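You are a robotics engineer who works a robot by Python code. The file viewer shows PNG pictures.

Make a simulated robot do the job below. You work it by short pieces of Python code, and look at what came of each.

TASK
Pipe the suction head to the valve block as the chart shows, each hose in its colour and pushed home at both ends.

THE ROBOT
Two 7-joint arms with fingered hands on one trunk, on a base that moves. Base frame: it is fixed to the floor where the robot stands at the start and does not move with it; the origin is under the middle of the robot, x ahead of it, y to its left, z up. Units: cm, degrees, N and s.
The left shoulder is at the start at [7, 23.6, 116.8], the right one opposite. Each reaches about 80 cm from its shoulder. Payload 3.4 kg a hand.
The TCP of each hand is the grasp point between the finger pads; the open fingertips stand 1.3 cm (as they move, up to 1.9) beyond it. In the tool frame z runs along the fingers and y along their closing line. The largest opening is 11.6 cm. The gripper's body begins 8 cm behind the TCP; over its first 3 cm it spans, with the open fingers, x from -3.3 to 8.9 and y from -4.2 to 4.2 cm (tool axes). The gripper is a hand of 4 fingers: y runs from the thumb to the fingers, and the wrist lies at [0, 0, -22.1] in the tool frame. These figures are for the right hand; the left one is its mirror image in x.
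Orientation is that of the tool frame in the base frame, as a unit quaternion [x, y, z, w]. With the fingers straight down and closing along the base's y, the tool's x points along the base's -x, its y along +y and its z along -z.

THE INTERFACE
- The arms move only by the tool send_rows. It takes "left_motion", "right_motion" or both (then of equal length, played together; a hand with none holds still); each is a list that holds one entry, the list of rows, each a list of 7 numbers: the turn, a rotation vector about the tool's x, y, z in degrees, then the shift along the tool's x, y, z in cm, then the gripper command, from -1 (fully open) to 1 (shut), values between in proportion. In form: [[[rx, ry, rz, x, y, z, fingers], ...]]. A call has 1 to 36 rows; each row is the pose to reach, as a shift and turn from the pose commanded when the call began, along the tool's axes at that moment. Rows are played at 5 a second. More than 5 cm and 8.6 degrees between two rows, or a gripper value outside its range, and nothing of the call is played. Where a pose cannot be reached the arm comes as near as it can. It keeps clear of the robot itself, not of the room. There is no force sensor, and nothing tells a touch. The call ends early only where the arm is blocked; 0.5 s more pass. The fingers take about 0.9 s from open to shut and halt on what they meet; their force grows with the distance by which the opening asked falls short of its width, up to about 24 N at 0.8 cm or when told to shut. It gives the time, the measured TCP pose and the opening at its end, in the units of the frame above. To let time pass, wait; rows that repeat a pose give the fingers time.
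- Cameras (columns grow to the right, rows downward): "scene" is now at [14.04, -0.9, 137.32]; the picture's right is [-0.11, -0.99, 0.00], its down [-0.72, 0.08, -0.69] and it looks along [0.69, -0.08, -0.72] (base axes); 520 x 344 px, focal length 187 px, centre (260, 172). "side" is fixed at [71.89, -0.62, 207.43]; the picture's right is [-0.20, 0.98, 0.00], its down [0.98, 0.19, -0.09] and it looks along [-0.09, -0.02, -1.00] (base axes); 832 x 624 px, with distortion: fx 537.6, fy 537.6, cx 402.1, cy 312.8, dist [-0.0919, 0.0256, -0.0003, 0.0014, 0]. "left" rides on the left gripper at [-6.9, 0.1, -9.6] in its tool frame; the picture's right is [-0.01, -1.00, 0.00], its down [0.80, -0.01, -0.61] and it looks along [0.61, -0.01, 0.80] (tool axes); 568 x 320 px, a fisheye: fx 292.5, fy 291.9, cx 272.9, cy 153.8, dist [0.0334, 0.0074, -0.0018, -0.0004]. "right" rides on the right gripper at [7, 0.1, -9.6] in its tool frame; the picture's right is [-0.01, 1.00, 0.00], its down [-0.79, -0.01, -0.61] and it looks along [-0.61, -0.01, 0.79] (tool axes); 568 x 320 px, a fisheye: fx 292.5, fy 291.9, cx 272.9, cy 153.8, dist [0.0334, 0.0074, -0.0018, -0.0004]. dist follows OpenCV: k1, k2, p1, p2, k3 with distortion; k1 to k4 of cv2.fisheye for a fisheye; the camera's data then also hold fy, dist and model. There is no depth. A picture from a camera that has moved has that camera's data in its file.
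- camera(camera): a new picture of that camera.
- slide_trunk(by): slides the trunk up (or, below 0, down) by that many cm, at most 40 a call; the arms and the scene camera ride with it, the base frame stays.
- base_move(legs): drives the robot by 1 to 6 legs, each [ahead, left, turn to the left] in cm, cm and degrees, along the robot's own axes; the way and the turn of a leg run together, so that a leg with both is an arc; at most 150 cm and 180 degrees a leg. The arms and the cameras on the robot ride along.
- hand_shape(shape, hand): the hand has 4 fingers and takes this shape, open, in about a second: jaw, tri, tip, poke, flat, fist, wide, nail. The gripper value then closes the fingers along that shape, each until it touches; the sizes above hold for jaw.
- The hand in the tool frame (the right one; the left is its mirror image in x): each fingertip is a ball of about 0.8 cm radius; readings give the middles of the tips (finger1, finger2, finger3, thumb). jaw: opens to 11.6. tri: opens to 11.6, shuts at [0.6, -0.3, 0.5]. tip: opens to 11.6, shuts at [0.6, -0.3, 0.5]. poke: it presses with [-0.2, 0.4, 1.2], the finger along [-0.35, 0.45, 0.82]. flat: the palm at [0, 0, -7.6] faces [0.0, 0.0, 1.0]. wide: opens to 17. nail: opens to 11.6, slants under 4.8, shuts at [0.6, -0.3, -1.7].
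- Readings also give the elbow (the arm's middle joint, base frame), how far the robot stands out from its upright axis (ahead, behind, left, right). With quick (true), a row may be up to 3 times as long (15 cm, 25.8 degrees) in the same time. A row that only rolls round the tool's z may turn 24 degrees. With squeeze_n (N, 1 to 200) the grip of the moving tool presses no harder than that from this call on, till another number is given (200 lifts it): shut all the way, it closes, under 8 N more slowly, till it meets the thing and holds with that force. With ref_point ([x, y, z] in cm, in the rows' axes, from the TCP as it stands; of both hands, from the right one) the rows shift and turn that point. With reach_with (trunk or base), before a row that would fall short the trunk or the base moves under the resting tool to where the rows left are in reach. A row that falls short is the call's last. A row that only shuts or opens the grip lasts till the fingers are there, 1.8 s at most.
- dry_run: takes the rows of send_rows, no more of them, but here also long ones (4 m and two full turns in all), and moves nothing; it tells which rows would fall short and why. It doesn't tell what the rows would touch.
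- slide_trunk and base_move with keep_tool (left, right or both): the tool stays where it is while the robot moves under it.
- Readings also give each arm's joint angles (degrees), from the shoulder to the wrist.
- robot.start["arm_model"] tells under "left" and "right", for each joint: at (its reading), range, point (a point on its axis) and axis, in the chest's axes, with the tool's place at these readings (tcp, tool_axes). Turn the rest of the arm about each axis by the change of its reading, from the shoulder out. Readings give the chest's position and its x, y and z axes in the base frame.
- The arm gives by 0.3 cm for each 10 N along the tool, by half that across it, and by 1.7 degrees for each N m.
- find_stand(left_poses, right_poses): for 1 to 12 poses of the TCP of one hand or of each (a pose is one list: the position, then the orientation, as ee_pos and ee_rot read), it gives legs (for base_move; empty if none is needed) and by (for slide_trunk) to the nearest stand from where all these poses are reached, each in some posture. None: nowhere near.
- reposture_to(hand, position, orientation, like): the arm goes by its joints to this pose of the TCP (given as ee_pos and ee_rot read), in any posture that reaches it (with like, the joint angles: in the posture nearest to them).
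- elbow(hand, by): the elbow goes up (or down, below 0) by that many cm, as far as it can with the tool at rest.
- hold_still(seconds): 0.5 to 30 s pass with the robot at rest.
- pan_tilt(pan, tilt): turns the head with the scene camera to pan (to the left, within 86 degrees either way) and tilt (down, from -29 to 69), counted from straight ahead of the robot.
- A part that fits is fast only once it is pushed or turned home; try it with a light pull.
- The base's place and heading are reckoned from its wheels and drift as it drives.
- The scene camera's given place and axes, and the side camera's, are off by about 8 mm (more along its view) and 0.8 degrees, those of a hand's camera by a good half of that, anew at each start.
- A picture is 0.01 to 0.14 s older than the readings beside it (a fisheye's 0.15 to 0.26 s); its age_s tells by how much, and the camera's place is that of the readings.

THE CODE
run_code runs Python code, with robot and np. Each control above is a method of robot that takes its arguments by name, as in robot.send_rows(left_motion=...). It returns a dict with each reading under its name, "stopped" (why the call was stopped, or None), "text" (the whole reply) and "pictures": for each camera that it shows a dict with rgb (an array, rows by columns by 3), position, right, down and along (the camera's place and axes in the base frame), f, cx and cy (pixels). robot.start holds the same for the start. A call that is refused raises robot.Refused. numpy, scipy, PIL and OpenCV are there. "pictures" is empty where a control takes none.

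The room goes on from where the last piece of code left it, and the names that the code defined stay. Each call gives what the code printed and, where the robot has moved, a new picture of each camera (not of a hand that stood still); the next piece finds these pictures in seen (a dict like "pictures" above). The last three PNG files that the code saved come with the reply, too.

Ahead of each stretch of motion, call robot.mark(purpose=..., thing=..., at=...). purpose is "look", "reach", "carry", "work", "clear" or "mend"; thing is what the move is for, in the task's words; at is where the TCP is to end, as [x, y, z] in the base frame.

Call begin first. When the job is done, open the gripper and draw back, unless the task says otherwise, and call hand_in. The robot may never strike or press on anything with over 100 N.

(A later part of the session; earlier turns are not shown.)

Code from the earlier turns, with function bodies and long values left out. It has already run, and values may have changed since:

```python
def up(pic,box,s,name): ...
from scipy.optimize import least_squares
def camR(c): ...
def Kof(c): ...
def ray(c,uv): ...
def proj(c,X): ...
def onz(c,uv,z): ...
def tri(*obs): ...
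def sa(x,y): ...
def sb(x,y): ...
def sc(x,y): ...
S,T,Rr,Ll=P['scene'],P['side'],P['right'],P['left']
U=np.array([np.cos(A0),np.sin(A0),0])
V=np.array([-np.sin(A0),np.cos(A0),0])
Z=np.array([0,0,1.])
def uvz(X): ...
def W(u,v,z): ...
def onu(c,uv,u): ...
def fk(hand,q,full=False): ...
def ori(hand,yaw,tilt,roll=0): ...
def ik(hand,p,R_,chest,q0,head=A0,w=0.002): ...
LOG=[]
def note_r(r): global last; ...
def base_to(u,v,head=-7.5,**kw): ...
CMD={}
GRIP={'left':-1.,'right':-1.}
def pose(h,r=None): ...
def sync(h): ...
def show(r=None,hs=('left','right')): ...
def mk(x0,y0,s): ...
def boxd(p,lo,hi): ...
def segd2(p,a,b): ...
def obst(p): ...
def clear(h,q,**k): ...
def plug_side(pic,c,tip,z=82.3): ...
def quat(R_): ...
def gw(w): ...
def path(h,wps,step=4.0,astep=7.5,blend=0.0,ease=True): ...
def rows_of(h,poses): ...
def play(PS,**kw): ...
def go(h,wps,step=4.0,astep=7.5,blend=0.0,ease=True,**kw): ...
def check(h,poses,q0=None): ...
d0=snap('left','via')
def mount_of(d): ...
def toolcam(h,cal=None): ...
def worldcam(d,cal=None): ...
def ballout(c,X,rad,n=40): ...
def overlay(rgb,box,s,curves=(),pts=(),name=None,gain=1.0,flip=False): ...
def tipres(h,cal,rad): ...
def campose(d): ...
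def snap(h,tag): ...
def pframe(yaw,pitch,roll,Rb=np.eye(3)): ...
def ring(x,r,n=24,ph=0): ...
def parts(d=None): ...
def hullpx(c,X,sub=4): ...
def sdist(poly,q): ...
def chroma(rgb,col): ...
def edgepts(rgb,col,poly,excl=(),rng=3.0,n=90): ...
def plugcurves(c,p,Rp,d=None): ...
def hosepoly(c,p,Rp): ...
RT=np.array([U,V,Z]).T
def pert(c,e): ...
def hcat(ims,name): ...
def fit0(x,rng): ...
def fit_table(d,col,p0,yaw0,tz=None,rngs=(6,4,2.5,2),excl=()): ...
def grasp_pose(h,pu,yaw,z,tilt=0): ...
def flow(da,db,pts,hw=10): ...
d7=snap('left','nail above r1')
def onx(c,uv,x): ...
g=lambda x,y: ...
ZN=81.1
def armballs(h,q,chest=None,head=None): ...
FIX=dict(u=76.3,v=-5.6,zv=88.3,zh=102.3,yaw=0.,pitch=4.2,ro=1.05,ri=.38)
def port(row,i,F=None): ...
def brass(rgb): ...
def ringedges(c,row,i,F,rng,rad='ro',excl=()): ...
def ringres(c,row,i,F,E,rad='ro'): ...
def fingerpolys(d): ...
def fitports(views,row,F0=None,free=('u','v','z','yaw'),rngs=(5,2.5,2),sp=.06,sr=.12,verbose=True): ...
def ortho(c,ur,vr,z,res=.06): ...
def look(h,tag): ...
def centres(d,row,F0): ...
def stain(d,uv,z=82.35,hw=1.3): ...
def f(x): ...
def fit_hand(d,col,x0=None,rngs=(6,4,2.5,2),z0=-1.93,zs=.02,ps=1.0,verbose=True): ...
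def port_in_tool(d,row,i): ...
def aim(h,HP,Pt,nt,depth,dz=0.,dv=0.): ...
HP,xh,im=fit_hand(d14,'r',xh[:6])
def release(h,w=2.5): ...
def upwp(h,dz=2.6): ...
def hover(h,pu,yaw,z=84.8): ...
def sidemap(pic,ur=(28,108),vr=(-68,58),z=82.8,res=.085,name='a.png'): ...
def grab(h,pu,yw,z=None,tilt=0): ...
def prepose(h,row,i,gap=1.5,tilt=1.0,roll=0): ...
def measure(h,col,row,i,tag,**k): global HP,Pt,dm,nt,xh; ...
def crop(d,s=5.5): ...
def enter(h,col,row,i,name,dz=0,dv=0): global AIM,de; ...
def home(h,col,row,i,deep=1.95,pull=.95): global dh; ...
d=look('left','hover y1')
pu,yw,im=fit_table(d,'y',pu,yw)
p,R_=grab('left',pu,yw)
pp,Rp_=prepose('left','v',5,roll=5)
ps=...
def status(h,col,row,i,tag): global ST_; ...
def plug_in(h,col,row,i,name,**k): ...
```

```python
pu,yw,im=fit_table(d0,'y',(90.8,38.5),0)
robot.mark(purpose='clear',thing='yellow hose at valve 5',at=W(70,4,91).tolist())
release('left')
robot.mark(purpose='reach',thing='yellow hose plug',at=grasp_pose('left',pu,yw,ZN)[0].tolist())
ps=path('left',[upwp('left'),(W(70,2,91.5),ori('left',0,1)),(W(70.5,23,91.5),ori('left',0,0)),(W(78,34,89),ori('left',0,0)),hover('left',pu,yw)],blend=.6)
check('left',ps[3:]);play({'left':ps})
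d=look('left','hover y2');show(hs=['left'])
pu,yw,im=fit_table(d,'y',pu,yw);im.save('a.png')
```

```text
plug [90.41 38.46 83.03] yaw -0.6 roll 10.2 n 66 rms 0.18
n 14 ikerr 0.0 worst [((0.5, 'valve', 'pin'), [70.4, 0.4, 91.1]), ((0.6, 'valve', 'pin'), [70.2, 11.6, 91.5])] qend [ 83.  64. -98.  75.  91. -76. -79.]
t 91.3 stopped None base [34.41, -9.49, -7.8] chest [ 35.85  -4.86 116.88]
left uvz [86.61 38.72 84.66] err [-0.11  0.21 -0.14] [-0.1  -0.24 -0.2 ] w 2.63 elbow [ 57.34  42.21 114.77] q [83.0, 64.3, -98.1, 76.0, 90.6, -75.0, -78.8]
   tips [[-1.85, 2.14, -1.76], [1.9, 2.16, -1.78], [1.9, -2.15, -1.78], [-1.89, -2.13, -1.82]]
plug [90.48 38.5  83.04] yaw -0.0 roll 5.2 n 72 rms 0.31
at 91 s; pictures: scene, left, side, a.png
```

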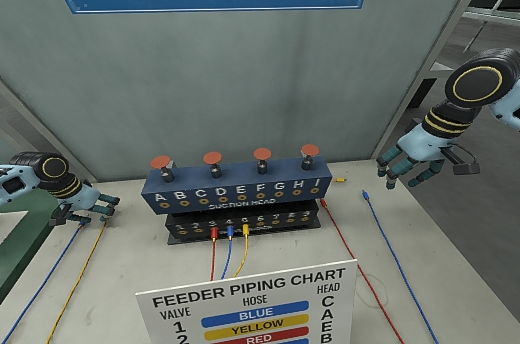

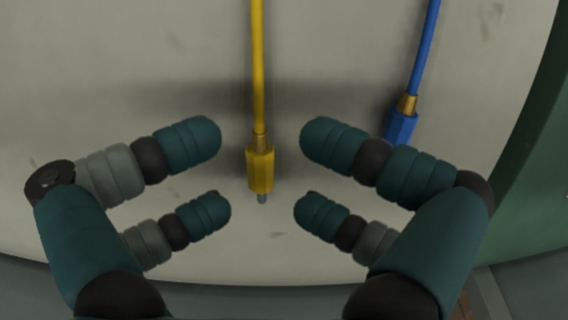

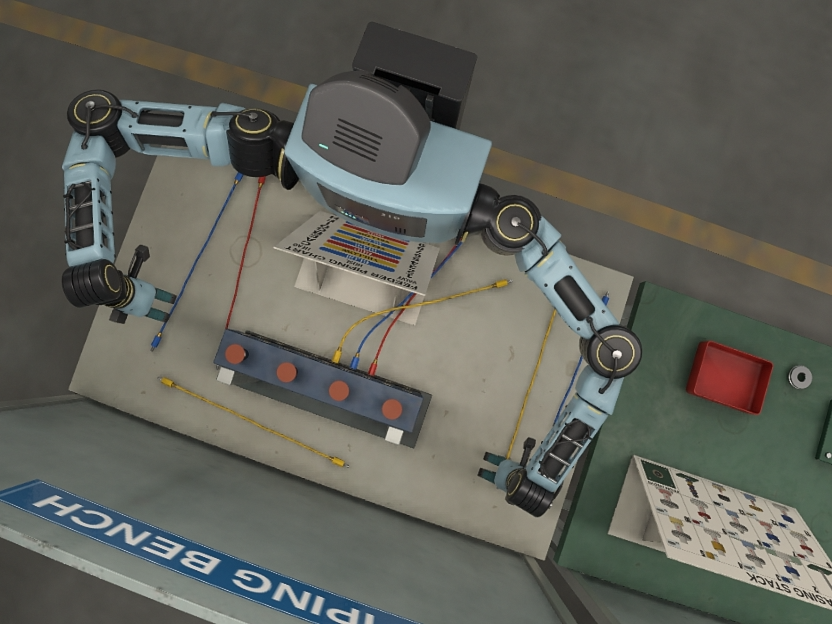

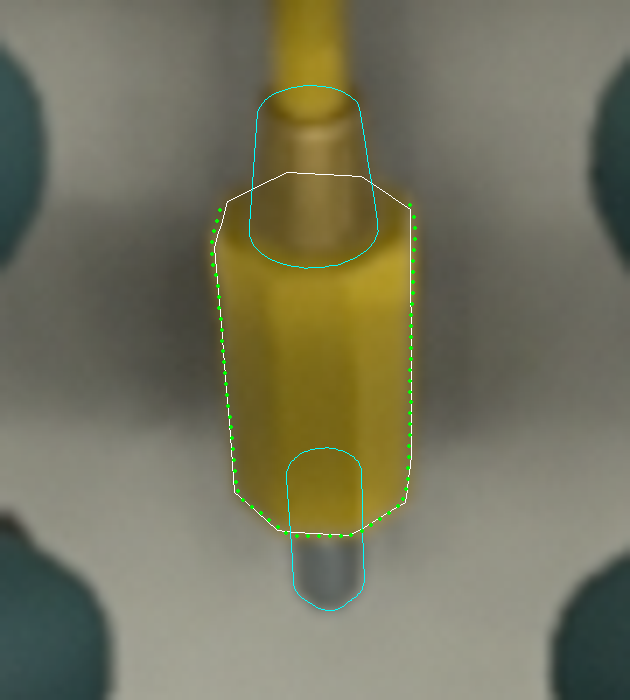

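```python
p,R_=grab('left',pu,yw)
pp,Rp_=prepose('left','v',2,roll=-5)
robot.mark(purpose='carry',thing='yellow hose, end for valve 2',at=pp.tolist())
ps=path('left',[(p+Z*2.4,R_,1.,.9),(W(85,35,92),ori('left',-4,0),1.,2.5),(W(78,28,100),ori('left',-10,0),1.,3),(W(70,22.5,102),ori('left',-10,1),1.,3),(W(69.3,13,95.5),ori('left',-4,1,-3),1.,3),(pp+Z*3+V*1,Rp_,1.,2.5),(pp,Rp_,1.,1.5)],blend=.8)
check('left',ps);play({'left':ps})
measure('left','y','v',2,'pre v2')
```

```text
shut: err [ 0.05  0.05 -0.04] tips [[-1.97, 1.0, -1.69], [1.79, 1.42, -1.71], [1.88, -1.41, -1.71], [-1.83, -0.83, -1.67]]
n 24 ikerr 0.0 worst [((1.1, 'valve', 'pin'), [69.7, 6.9, 87.3]), ((1.1, 'valve', 'pin'), [69.7, 7.1, 88.0])] qend [  84.   51. -100.  131.   77.  -77.   -9.]
t 99.6 stopped None base [34.41, -9.49, -7.8] chest [ 35.92  -4.97 116.81]
left uvz [69.48  6.96 87.38] err [-0.2   0.1   0.06] [-0.09 -0.16 -0.21] w 0.28 elbow [ 62.45  38.18 114.67] q [85.7, 51.1, -101.6, 131.9, 77.4, -75.5, -8.2]
   tips [[-1.97, 1.0, -1.69], [1.98, 1.28, -1.8], [1.87, -1.26, -1.81], [-1.9, -0.67, -1.74]]
in hand [ 3.64 -0.02 -1.95  1.12  0.52  0.42  0.4 ] n 63 rms 0.36 tip [ 5.09 -0.05 -1.96]
{'u': (np.float64(75.976), np.float64(0.046)), 'v': (np.float64(-5.469), np.float64(0.031)), 'zv': (np.float64(89.496), np.float64(0.062)), 'ro': (np.float64(0.975), np.float64(0.004))} [(0, 1, 11), (0, 2, 35), (0, 3, 14), (0, 6, 18), (0, 7, 14)] rms 0.22
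[[-0.    0.   -0.   -0.01 -0.22  0.01]]
port in tool [ 6.55 -0.08 -1.99] [ 1.   -0.01  0.02] port-tip (uvz) [1.46 0.03 0.05]
at 100 s; pictures: scene, left, side, a.png
```

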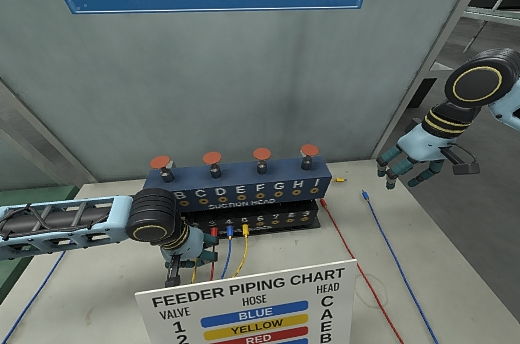

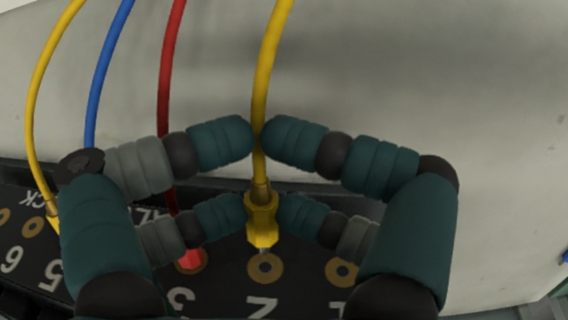

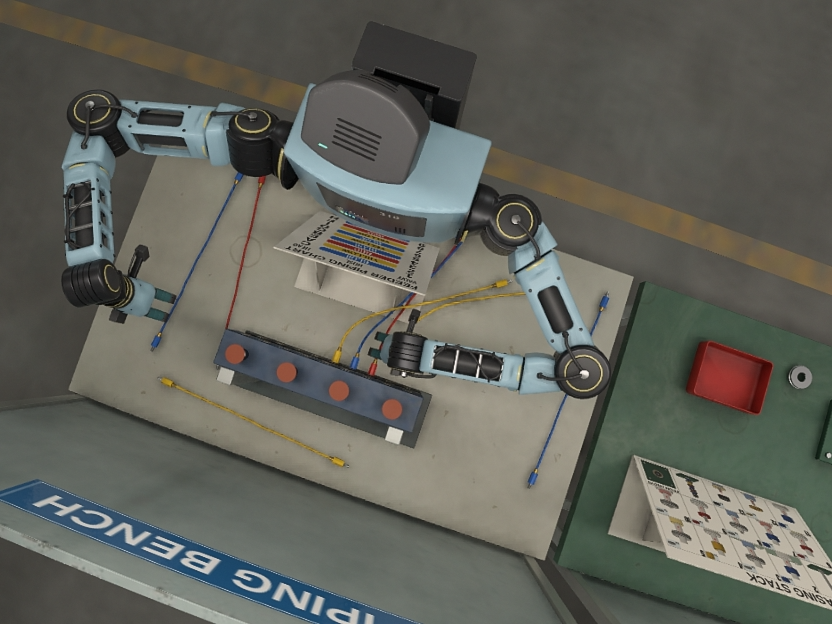

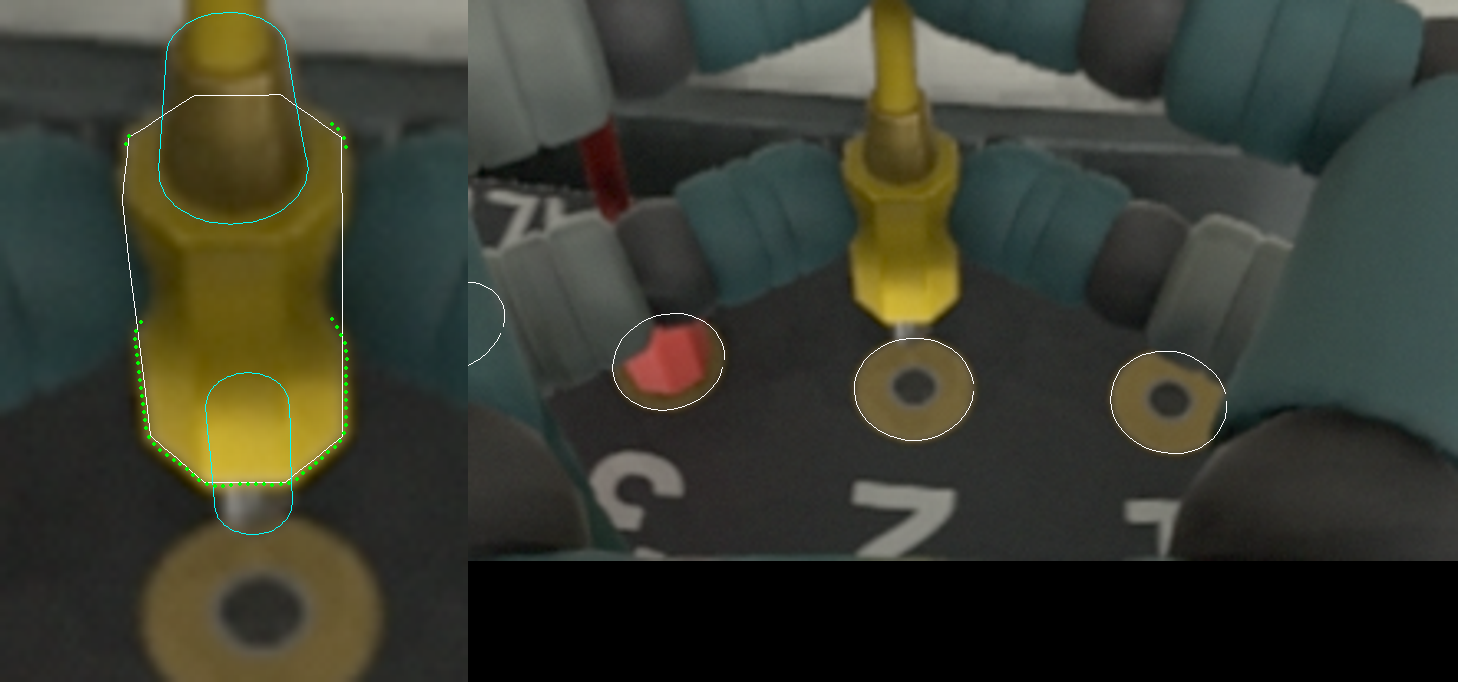

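```python
plug_in('left','y','v',2,'yellow hose into valve port 2')
```

```text
enter front [ 3.62 -0.01 -1.95] yaw/pitch [0.95 0.72] port [ 4.51 -0.02 -1.94] gap 0.89 shift 0.02 [(2, 23), (6, 34)] err [-0.2  -0.02 -0.03]
pressed err [-0.57  0.01 -0.18]
pulled front [ 3.72 -0.01 -1.95] yaw/pitch [1.01 0.62] port [ 4.    0.23 -1.79] gap 0.29 shift 0.08 [(2, 6), (6, 27)] err [ 0.18  0.12 -0.09]
at 104 s; pictures: scene, left, side, a.png
```

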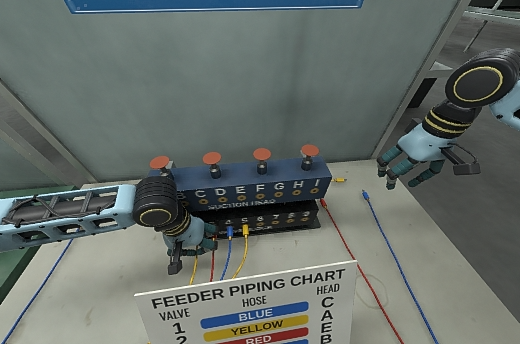

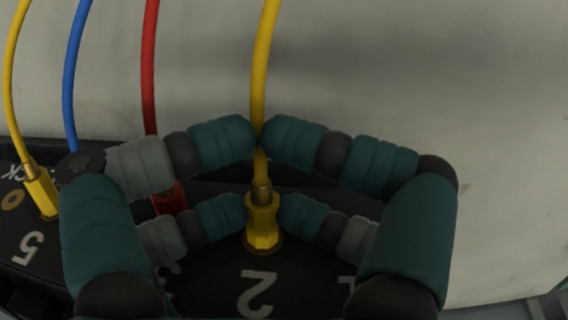

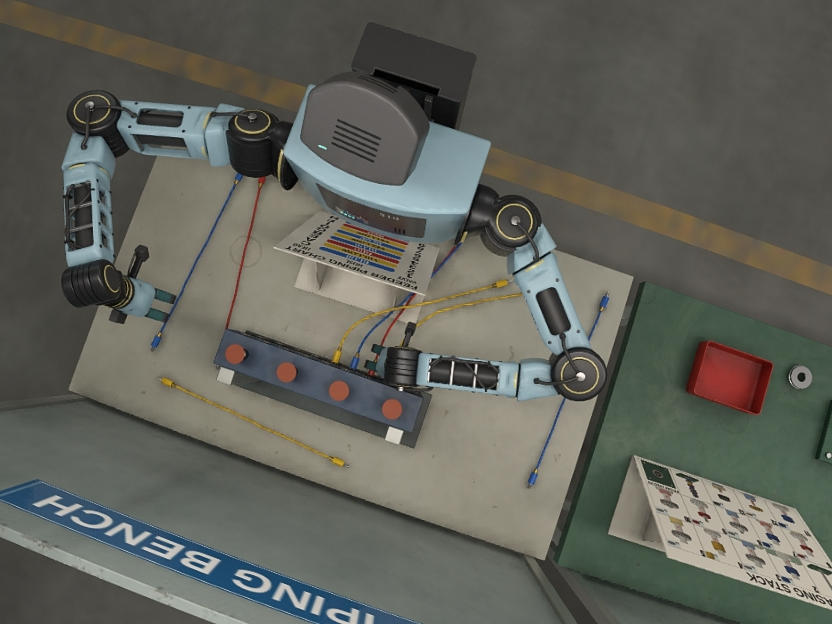

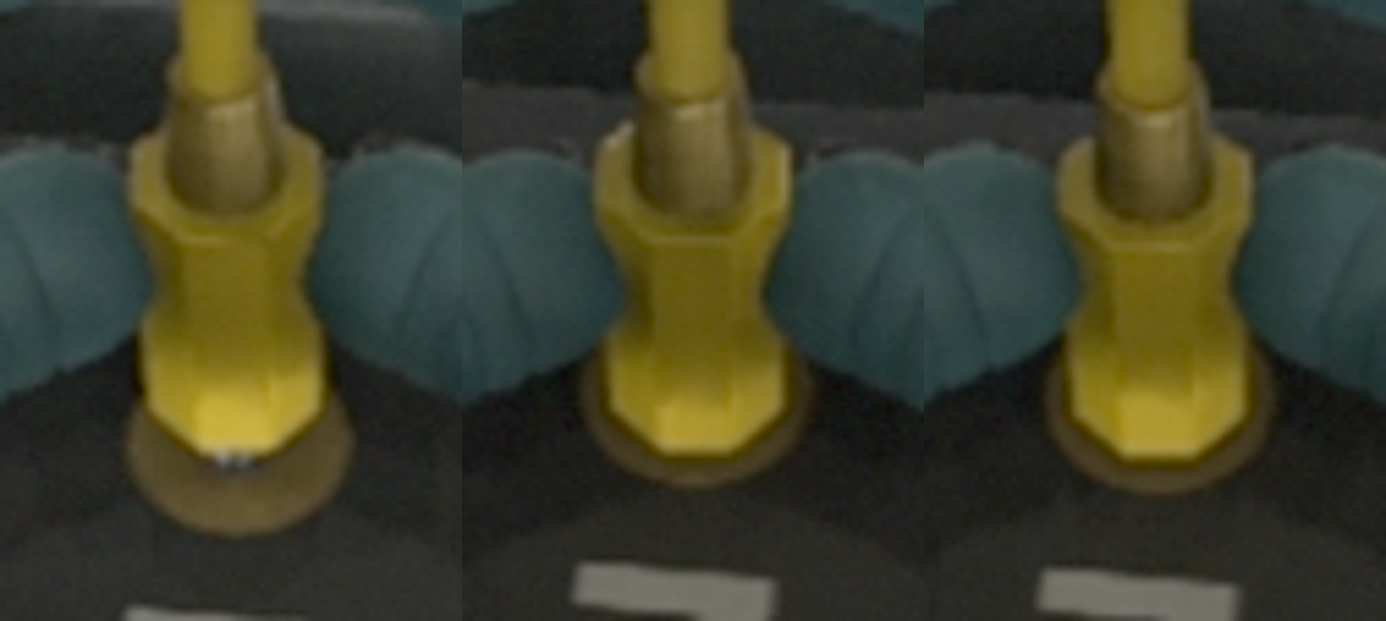

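```python
pu,yw,im=fit_table(d0,'b',(88.4,45.3),-5)
robot.mark(purpose='clear',thing='yellow hose at valve 2',at=W(70,14,91).tolist())
release('left')
robot.mark(purpose='reach',thing='blue hose plug',at=grasp_pose('left',pu,yw,ZN)[0].tolist())
ps=path('left',[upwp('left'),(W(70,13,91),ori('left',0,1)),(W(70.5,24,90.5),ori('left',0,0)),hover('left',pu,yw)],blend=.6)
check('left',ps[3:]);play({'left':ps})
d=look('left','hover b2');show(hs=['left'])
pu,yw,im=fit_table(d,'b',pu,yw);im.save('a.png')
```

```text
plug [88.23 45.43 83.03] yaw -5.0 roll -16.2 n 67 rms 0.22
n 11 ikerr 0.0 worst [((0.7, 'valve', 'pin'), [70.2, 13.7, 90.9]), ((2.5, 'valve', 'knuckle'), [70.4, 21.4, 90.6])] qend [  84.   69. -101.   69.   94.  -74.  -95.]
t 109.2 stopped None base [34.41, -9.49, -7.8] chest [ 35.96  -4.98 117.07]
left uvz [84.52 45.9  84.53] err [-0.02  0.14 -0.27] [-0.11 -0.12  0.03] w 2.51 elbow [ 54.93  43.36 115.15] q [81.4, 69.3, -97.5, 69.6, 92.8, -74.2, -94.8]
   tips [[-1.93, 2.02, -1.61], [1.9, 2.08, -1.82], [1.84, -2.1, -1.7], [-1.97, -1.96, -1.7]]
plug [88.11 45.47 83.04] yaw -5.0 roll -1.0 n 72 rms 0.22
at 109 s; pictures: scene, left, side, a.png
```

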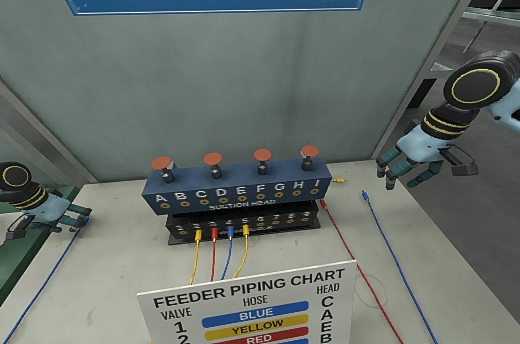

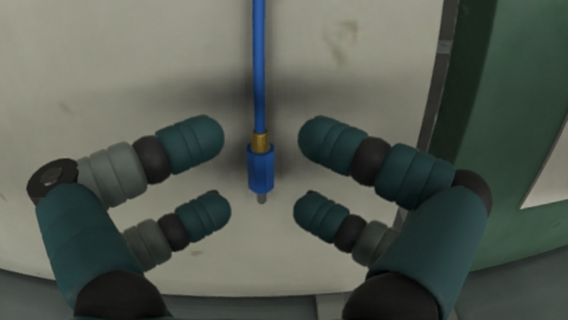

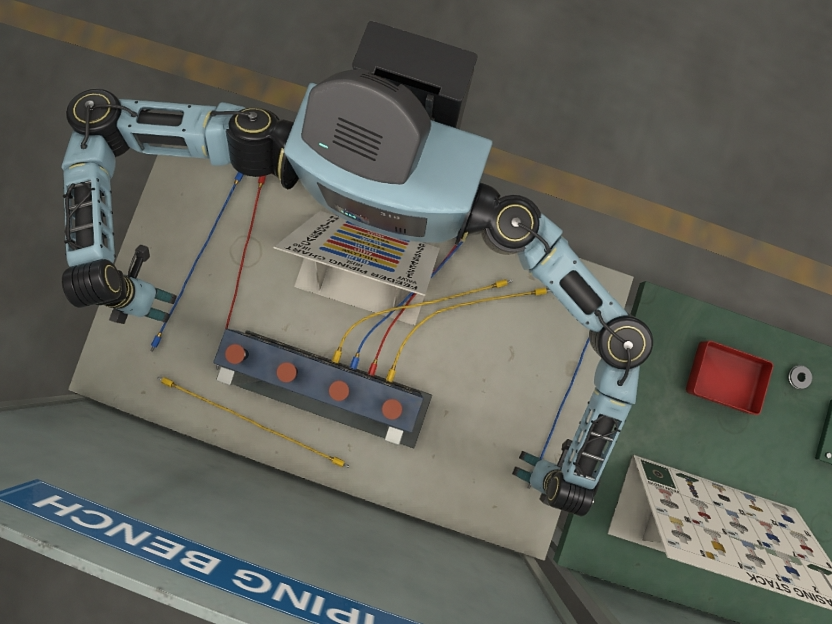

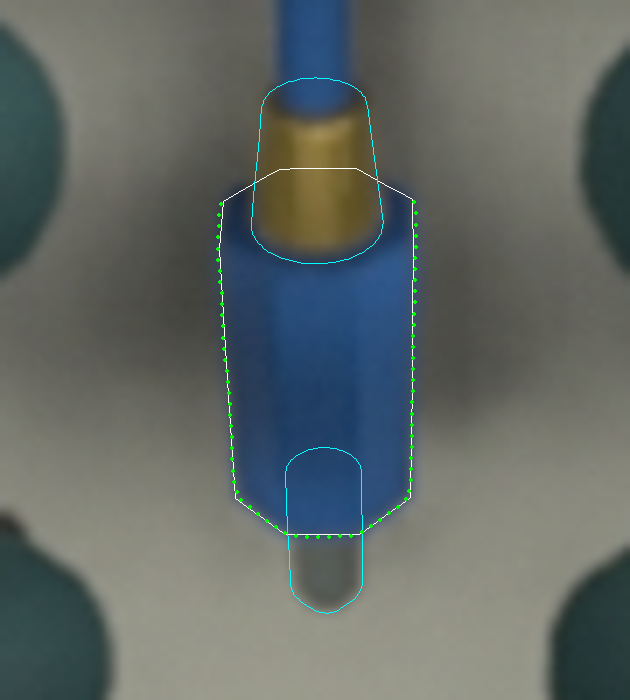

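```python
p,R_=grab('left',pu,yw)
pp,Rp_=prepose('left','v',1,roll=-5)
robot.mark(purpose='carry',thing='blue hose, end for valve 1',at=pp.tolist())
ps=path('left',[(p+Z*2.4,R_,1.,.9),(W(85,41,89),ori('left',-10,0),1.,2.5),(W(82,30,92),ori('left',-16,0),1.,3),(W(70.5,22.5,93),ori('left',-12,1),1.,3),(pp+Z*3+V*2,Rp_,1.,2.5),(pp,Rp_,1.,1.5)],blend=.8)
check('left',ps);play({'left':ps})
measure('left','b','v',1,'pre v1')
```

```text
shut: err [0.03 0.01 0.07] tips [[-1.94, 0.9, -1.76], [1.9, 1.31, -1.6], [1.92, -1.46, -1.67], [-1.84, -0.77, -1.69]]
n 22 ikerr 0.0 worst [((1.1, 'valve', 'pin'), [69.7, 11.1, 87.3]), ((1.1, 'valve', 'pin'), [69.7, 11.5, 87.9])] qend [  87.   60. -103.  133.   79.  -75.  -16.]
t 117.3 stopped None base [34.41, -9.49, -7.8] chest [ 36.04  -4.97 116.96]
left uvz [69.71 11.18 87.26] err [-0.    0.13 -0.06] [-0.09 -0.28 -0.21] w 0.34 elbow [ 58.46  41.12 115.21] q [86.1, 60.9, -102.6, 134.3, 77.4, -74.7, -15.6]
   tips [[-1.94, 0.9, -1.76], [1.92, 1.31, -1.8], [1.89, -1.35, -1.78], [-1.84, -0.77, -1.69]]
in hand [ 3.78 -0.03 -1.93  0.59  0.11 -0.31  0.3 ] n 65 rms 0.38 tip [ 5.23 -0.04 -1.94]
{'u': (np.float64(76.016), np.float64(0.072)), 'v': (np.float64(-5.41), np.float64(0.07)), 'zv': (np.float64(89.384), np.float64(0.07)), 'ro': (np.float64(0.972), np.float64(0.006))} [(0, 1, 31), (0, 2, 10)] rms 0.12
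[[-0.    0.    0.   -0.02 -0.    0.01]]
port in tool [ 6.48 -0.06 -1.99] [ 1.   -0.    0.02] port-tip (uvz) [1.25 0.02 0.07]
at 117 s; pictures: scene, left, side, a.png
```

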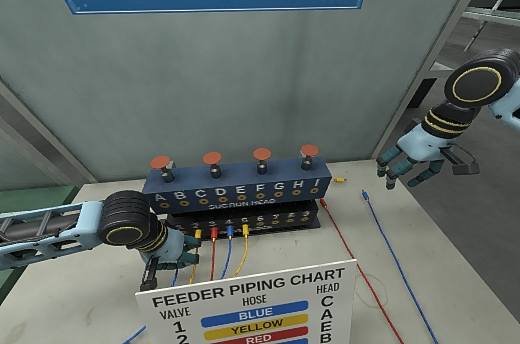

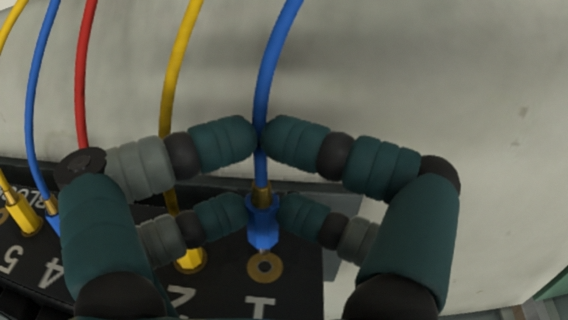

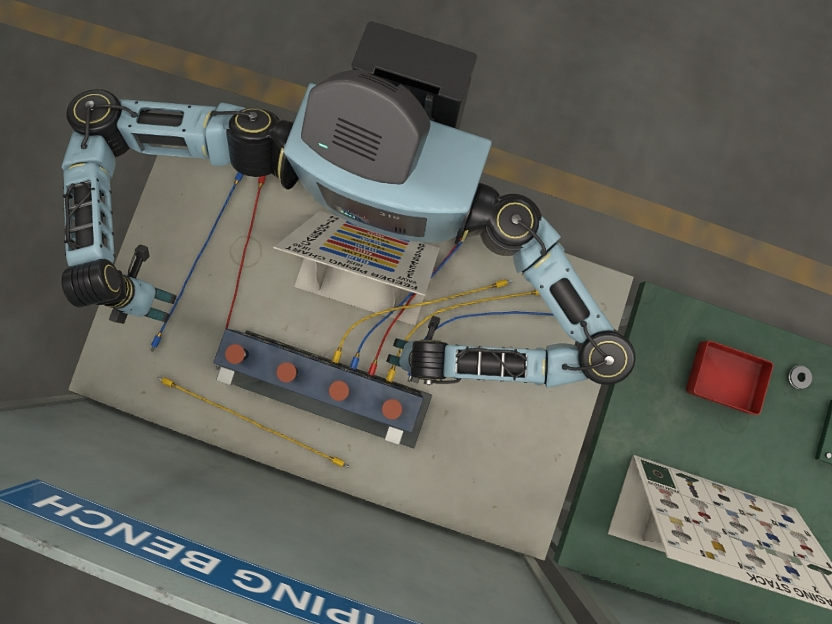

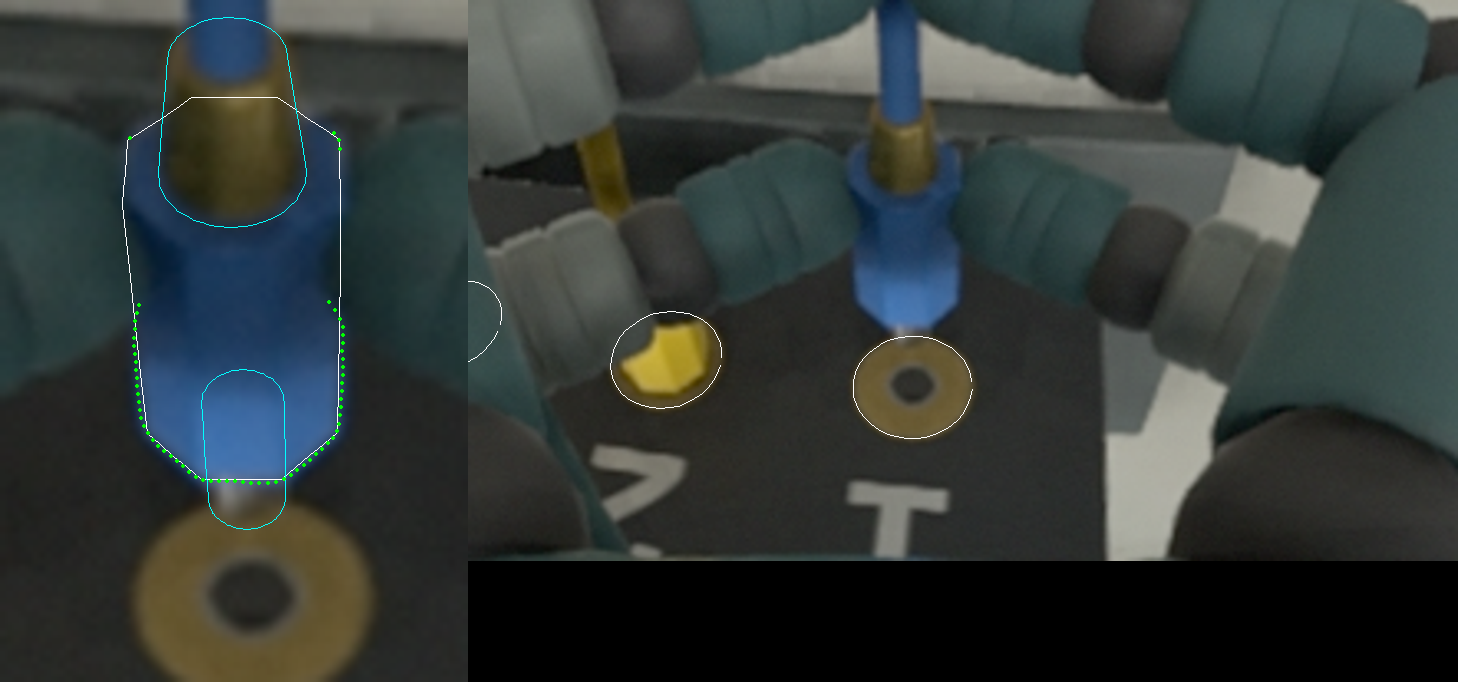

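```python
def plug_in(h,col,row,i,name,**k):
    enter(h,col,row,i,name,**k)
    if ST_['shift']<.16 and ST_['err'][0]>-.5: home(h,col,row,i)
    else: print('NOT continued')
plug_in('left','b','v',1,'blue hose into valve port 1',dz=-.03)
```

```text
enter front [ 3.79 -0.04 -1.97] yaw/pitch [1.05 0.99] port [0. 0. 0.] gap -3.79 shift 0.04 need at least one array to concatenate err [-0.08  0.09 -0.06]
pressed err [-0.51  0.01  0.05]
pulled front [ 3.88 -0.05 -1.95] yaw/pitch [1.2  0.54] port [0. 0. 0.] gap -3.88 shift 0.11 need at least one array to concatenate err [0.12 0.15 0.  ]
at 122 s; pictures: scene, left, side, a.png
```

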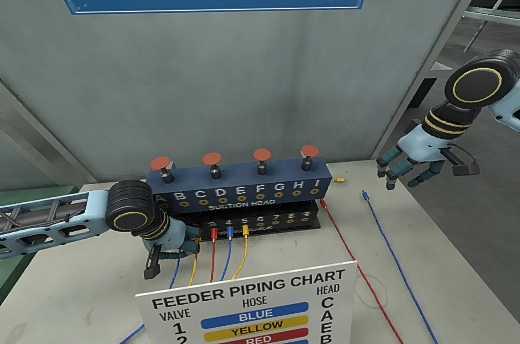

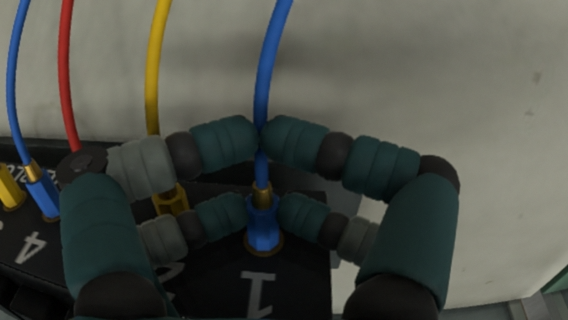

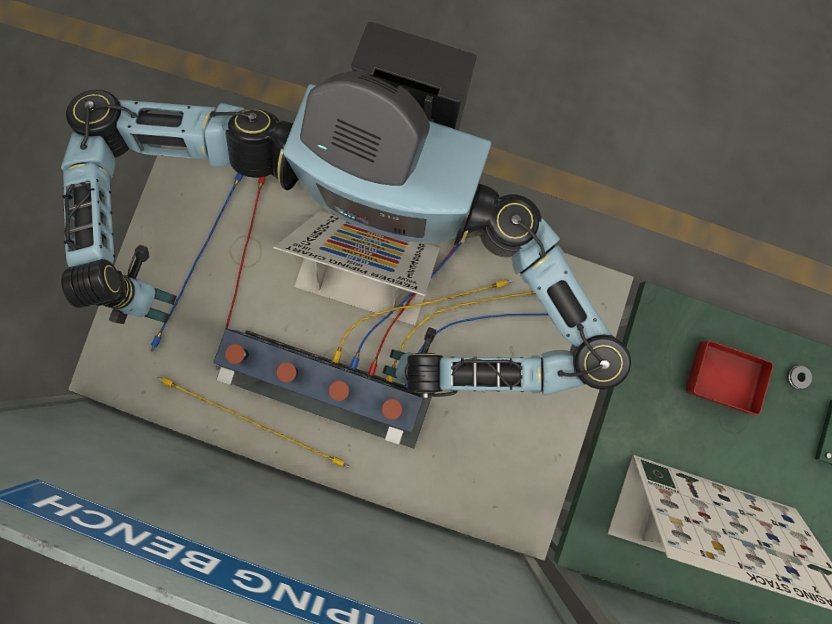

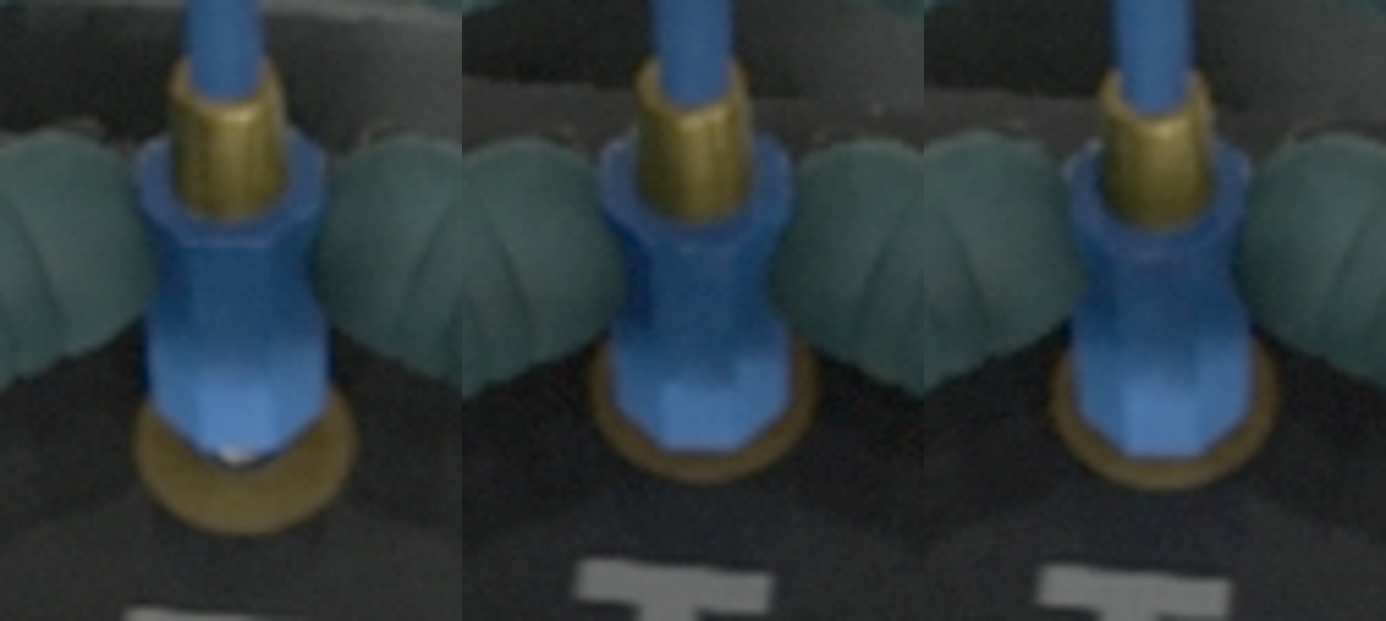

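```python
print(plug_side(T,sb(240,538),sb(221,577),83.0))
robot.mark(purpose='clear',thing='blue hose at valve 1',at=W(63,30,98).tolist())
release('left')
psL=path('left',[upwp('left'),(W(69.5,17,93),ori('left',0,1)),(W(67,27,97),ori('left',35,0)),(W(63,30,98),ori('left',100,0))],blend=.6,astep=8)
check('left',psL[3:]);play({'left':psL})
pu,yw=np.array([86.6,-48.5,83]),-6
robot.mark(purpose='reach',thing='blue hose plug',at=grasp_pose('right',pu,yw,ZN)[0].tolist())
note_r(robot.hand_shape(shape='nail',hand='right'));GRIP['right']=-1.
psR=path('right',[hover('right',pu,yw,85.5)])
check('right',psR);play({'right':psR})
d=look('right','hover bR');show()
up(d['pic'],None,2.5,'b.png');dRh=d
```

```text
(array([ 84.05, -47.44,  83.  ]), np.float64(-6.350979419183022))
n 14 ikerr 0.01 worst [((2.7, 'valve', 'pin'), [69.5, 17.1, 93.0]), ((3.0, 'head', 'knuckle'), [68.3, 21.8, 94.9])] qend [100. 108. -91. 144.  95. -98.  46.]
n 7 ikerr 0.0 worst [((9.4, 'head', 'knuckle'), [76.6, -42.5, 102.5]), ((10.4, 'head', 'knuckle'), [77.7, -43.5, 99.4])] qend [  96.   70. -113.   87.   93.  -72.  -68.]
t 130.6 stopped None base [34.41, -9.49, -7.8] chest [ 35.71  -4.91 116.92]
left uvz [62.99 30.13 97.89] err [-0.01  0.13 -0.11] [-0.21  0.3  -0.39] w 2.58 elbow [ 36.94  45.69 115.46] q [102.4, 108.7, -93.2, 143.9, 94.7, -98.2, 45.5]
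   tips [[-1.89, 2.11, -1.66], [1.89, 2.01, -1.81], [1.89, -2.18, -1.7], [-1.95, -2.1, -1.71]]
right uvz [ 82.76 -48.11  85.42] err [-0.16  0.   -0.08] [ 0.23  0.   -0.05] w 2.52 elbow [ 54.23 -53.7  117.25] q [98.0, 70.3, -116.5, 88.2, 93.6, -71.0, -67.5]
   tips [[1.92, 2.08, -1.67], [-1.98, 2.01, -1.71], [-1.93, -2.15, -1.71], [1.87, -2.06, -1.65]]
at 131 s; pictures: scene, right, left, side, b.png
```

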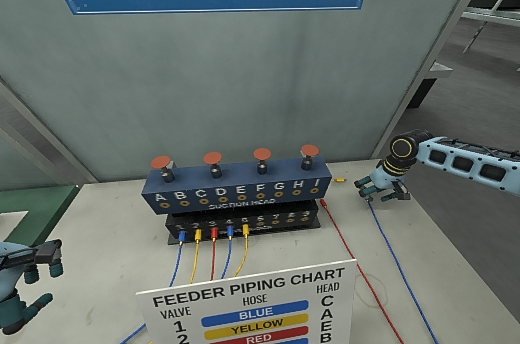

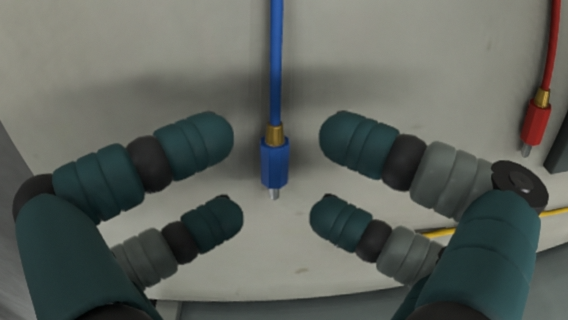

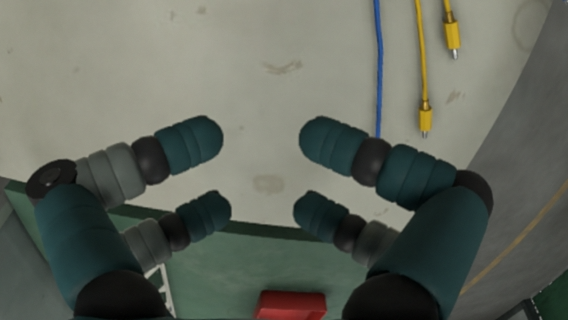

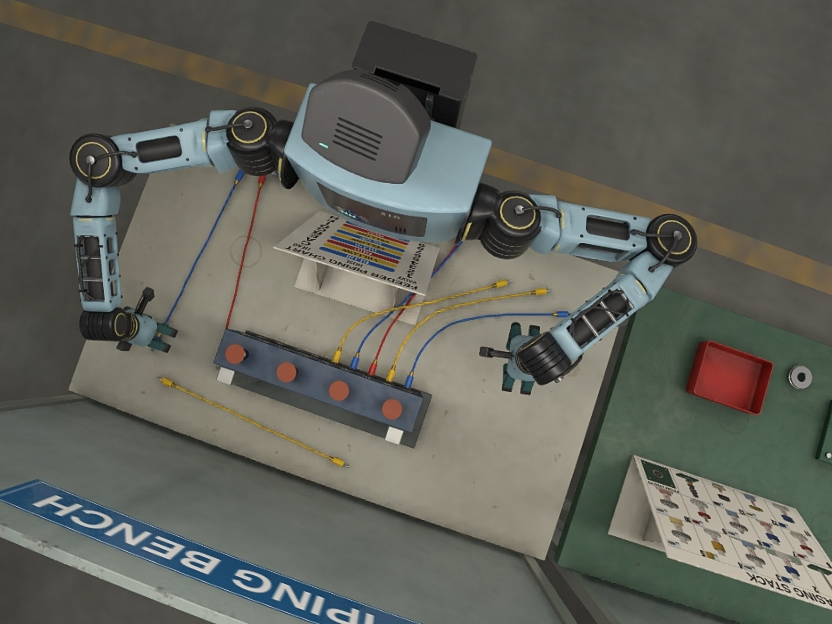

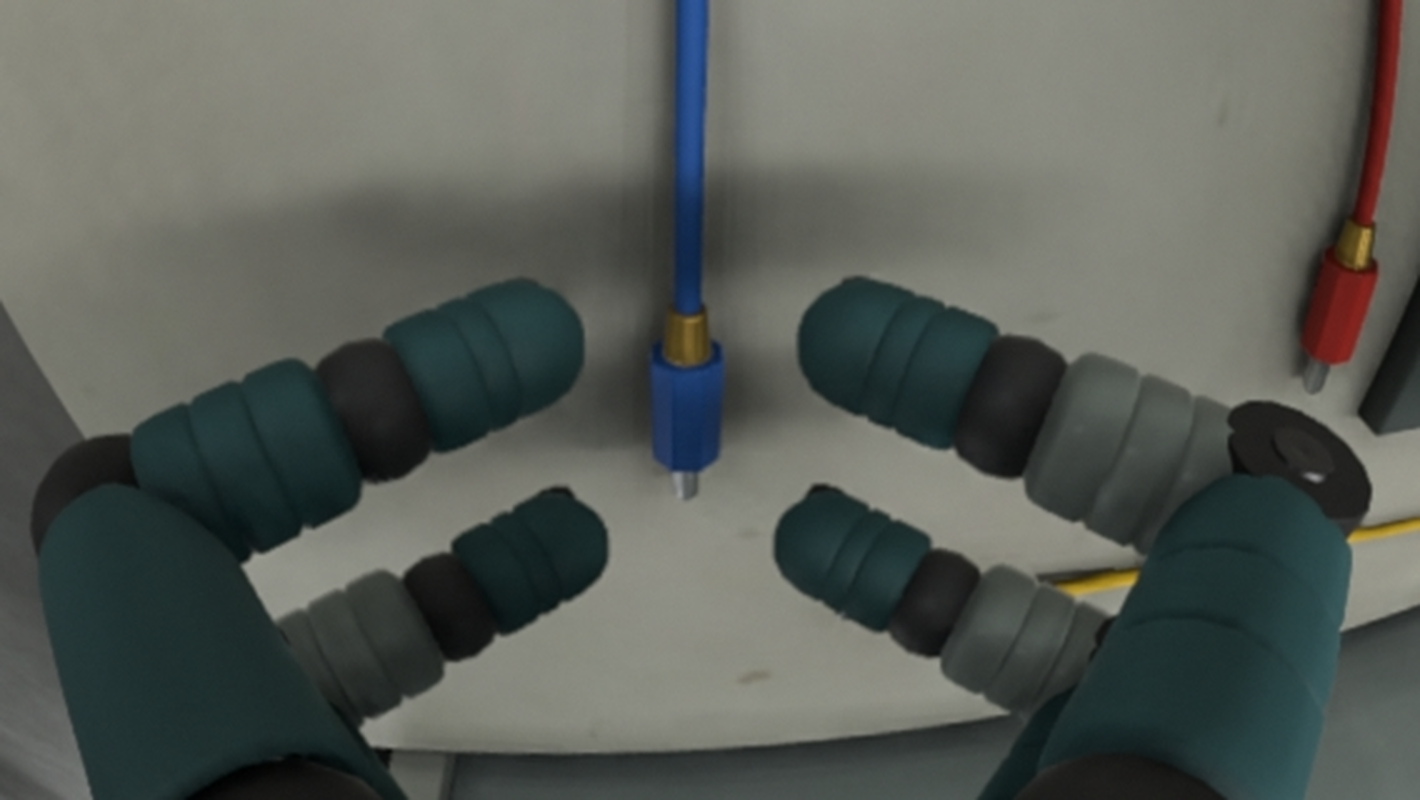

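```python
def fit_free(d,col,x0,rngs=(5,3,2,2),ps=1.,excl=(),zs=5.,show_=True):
    """plug in space from one view: u,v,z of front, yaw, pitch, roll; depth from its size"""
    c=worldcam(d);x=np.r_[x0,np.zeros(6-len(x0))];z0=x[2];pt0=x[4]
    mod=lambda x:(W(*x[:3]),pframe(x[3],x[4],x[5],RT));fp=fingerpolys(d)
    for rng in rngs:
        p,Rp=mod(x);E=edgepts(c['rgb'],col,hullpx(c,p+parts()['body']@Rp.T),[hosepoly(c,p,Rp),*fp,*excl],rng)
        def f(x):
            p,Rp=mod(x);return np.r_[sdist(hullpx(c,p+parts()['body']@Rp.T),E)/.6,x[5]/12,(x[4]-pt0)/ps,(x[2]-z0)/zs]
        s=least_squares(f,x,loss='soft_l1');x=s.x
    p,Rp=mod(x);u=proj(c,p-1.2*Rp[:,0]).astype(int)
    im=overlay(c['rgb'],(u[0]-45,u[1]-50,u[0]+45,u[1]+50),7,plugcurves(c,p,Rp),[(E,'lime')],gain=1.3)
    if show_: print(d['tag'],'free fit',x,'n',len(E),'rms %.2f'%(.6*np.sqrt(np.mean(s.fun[:-3]**2))),'sd',np.sqrt(np.diag(np.linalg.inv(s.jac.T@s.jac))))
    return x,im
byt={d['tag']:d for d in LOG}
fit_free(byt['hover b1'],'b',[96.9,24.8,83,6.7]);fit_free(byt['hover b2'],'b',[88.1,45.5,83,-5]);fit_free(byt['hover y1'],'y',[86.9,32.6,83,-3]);fit_free(byt['hover y2'],'y',[90.5,38.5,83,0]);fit_free(d7,'r',[95.8,19.4,83,-3.5])
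pu,yw,im=fit_table(dRh,'b',(86.7,-48.5),-6)
fit_free(dRh,'b',[*pu,yw])
hcat([overlay(d['pic']['rgb'],(170,95,370,255),3.7,[(ballout(toolcam(d['h']),np.array([sx*1.9,sy*2.07,-1.72]),.63),'white') for sx in(-1,1) for sy in(-1,1)],gain=1.5) for d in (byt['hover b2'],dRh)],'a.png');im.save('b.png')
print(onx(toolcam('left'),(262,200),3)[1],onx(toolcam('right'),(276.5,200),-3)[1])
```

```text
hover b1 free fit [96.66 24.8  83.33  6.66 -0.93  1.15] n 73 rms 0.22 sd [0.07 0.   0.07 0.23 1.2  1.79]
hover b2 free fit [87.98 45.49 83.17 -5.05 -0.26 -0.08] n 73 rms 0.18 sd [0.06 0.02 0.06 0.33 0.9  2.05]
hover y1 free fit [86.8  32.63 83.17 -2.76 -0.45  2.39] n 73 rms 0.25 sd [0.09 0.01 0.09 0.36 1.07 1.74]
hover y2 free fit [90.28 38.51 83.24 -0.23 -0.41  2.01] n 73 rms 0.27 sd [0.09 0.01 0.09 0.39 1.04 1.72]
nail above r1 free fit [95.81 19.45 83.14 -3.52 -0.35  1.35] n 73 rms 0.16 sd [0.09 0.01 0.09 0.37 1.03 1.64]
plug [ 86.66 -48.53  83.04] yaw -6.7 roll 10.4 n 73 rms 0.34
hover bR free fit [ 86.35 -48.51  83.36  -6.87  -0.47   1.05] n 73 rms 0.17 sd [0.05 0.01 0.05 0.32 0.97 1.94]
0.03721750719942846 0.03531480330262411
at 131 s; pictures: a.png, b.png
```

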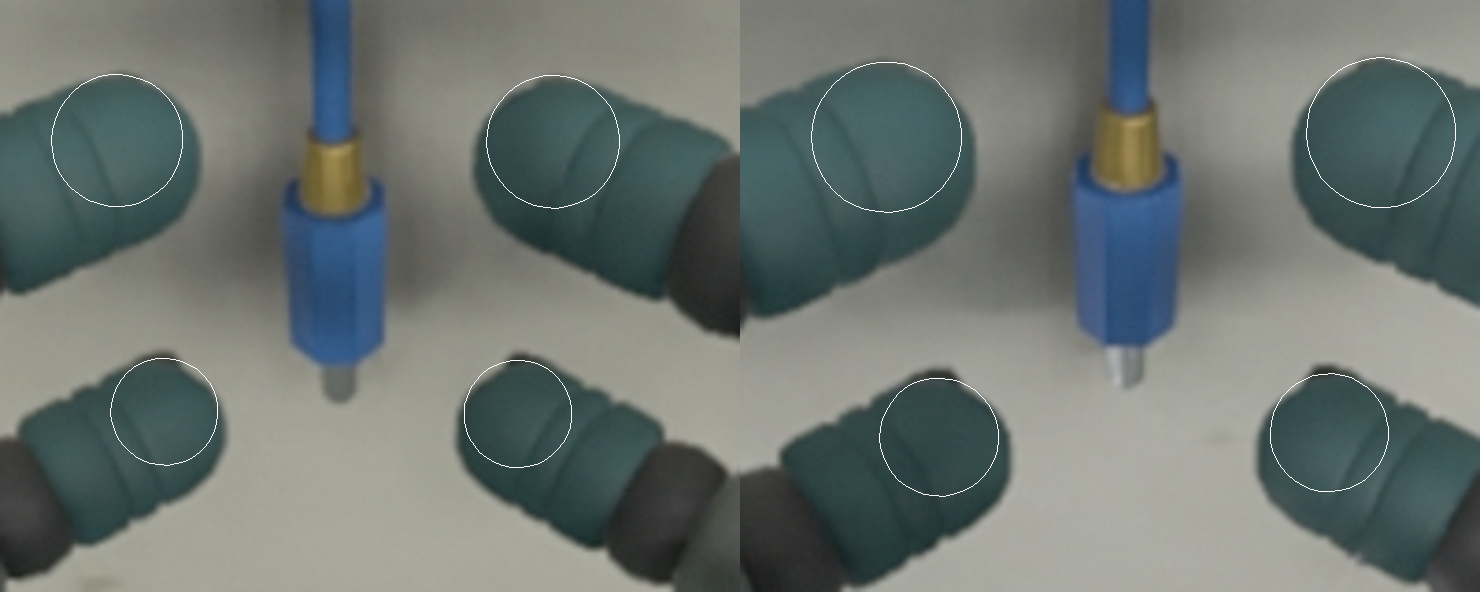

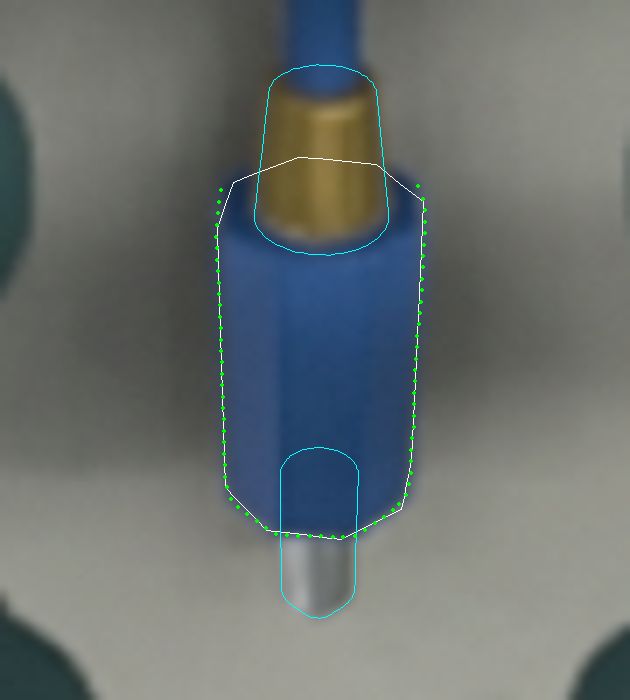

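```python
pu,yw,im=fit_table(dRh,'b',pu,yw,tz=82.47)
p,R_=grab('right',pu,yw)
dRs=snap('right','shut bR')
pp,Rp_=prepose('right','v',9,roll=0)
robot.mark(purpose='carry',thing='blue hose, end for valve 9',at=pp.tolist())
ps=path('right',[(p+Z*2.4,R_,1.,.9),(W(83,-56,96),ori('right',-15,10),1.,3),(W(78,-65,112),ori('right',-20,28),1.,3.5),(W(71,-50,113),ori('right',10,22),1.,3.5),(W(69.3,-35,103),ori('right',10,4),1.,3.5),(pp+Z*4-V*2-U*.3,Rp_,1.,3),(pp,Rp_,1.,1.5)],blend=1)
check('right',ps)
dr=robot.dry_run(right_motion=[rows_of('right',ps[:36])]);print(dr['text'][:500])
```

```text
plug [ 86.51 -48.53  83.2 ] yaw -6.9 roll 1.3 n 73 rms 0.28
shut: err [-0.28  0.08  0.11] tips [[1.94, 0.88, -1.68], [-1.95, 1.37, -1.62], [-1.88, -1.42, -1.6], [1.97, -0.8, -1.61]]
n 33 ikerr 0.0 worst [((1.3, 'valve', 'pin'), [69.5, -22.4, 87.3]), ((1.4, 'valve', 'pin'), [69.4, -22.7, 88.0])] qend [  96.   57. -113.  133.   80.  -75.  -13.]
every row is in reach
right fingertips at the last pose, as now bent (base frame): [[64.0, -30.1, 88.9], [67.9, -30.1, 89.1], [67.5, -32.7, 89.1], [63.8, -31.6, 88.9]]
at 133 s; pictures: scene, right, side
```

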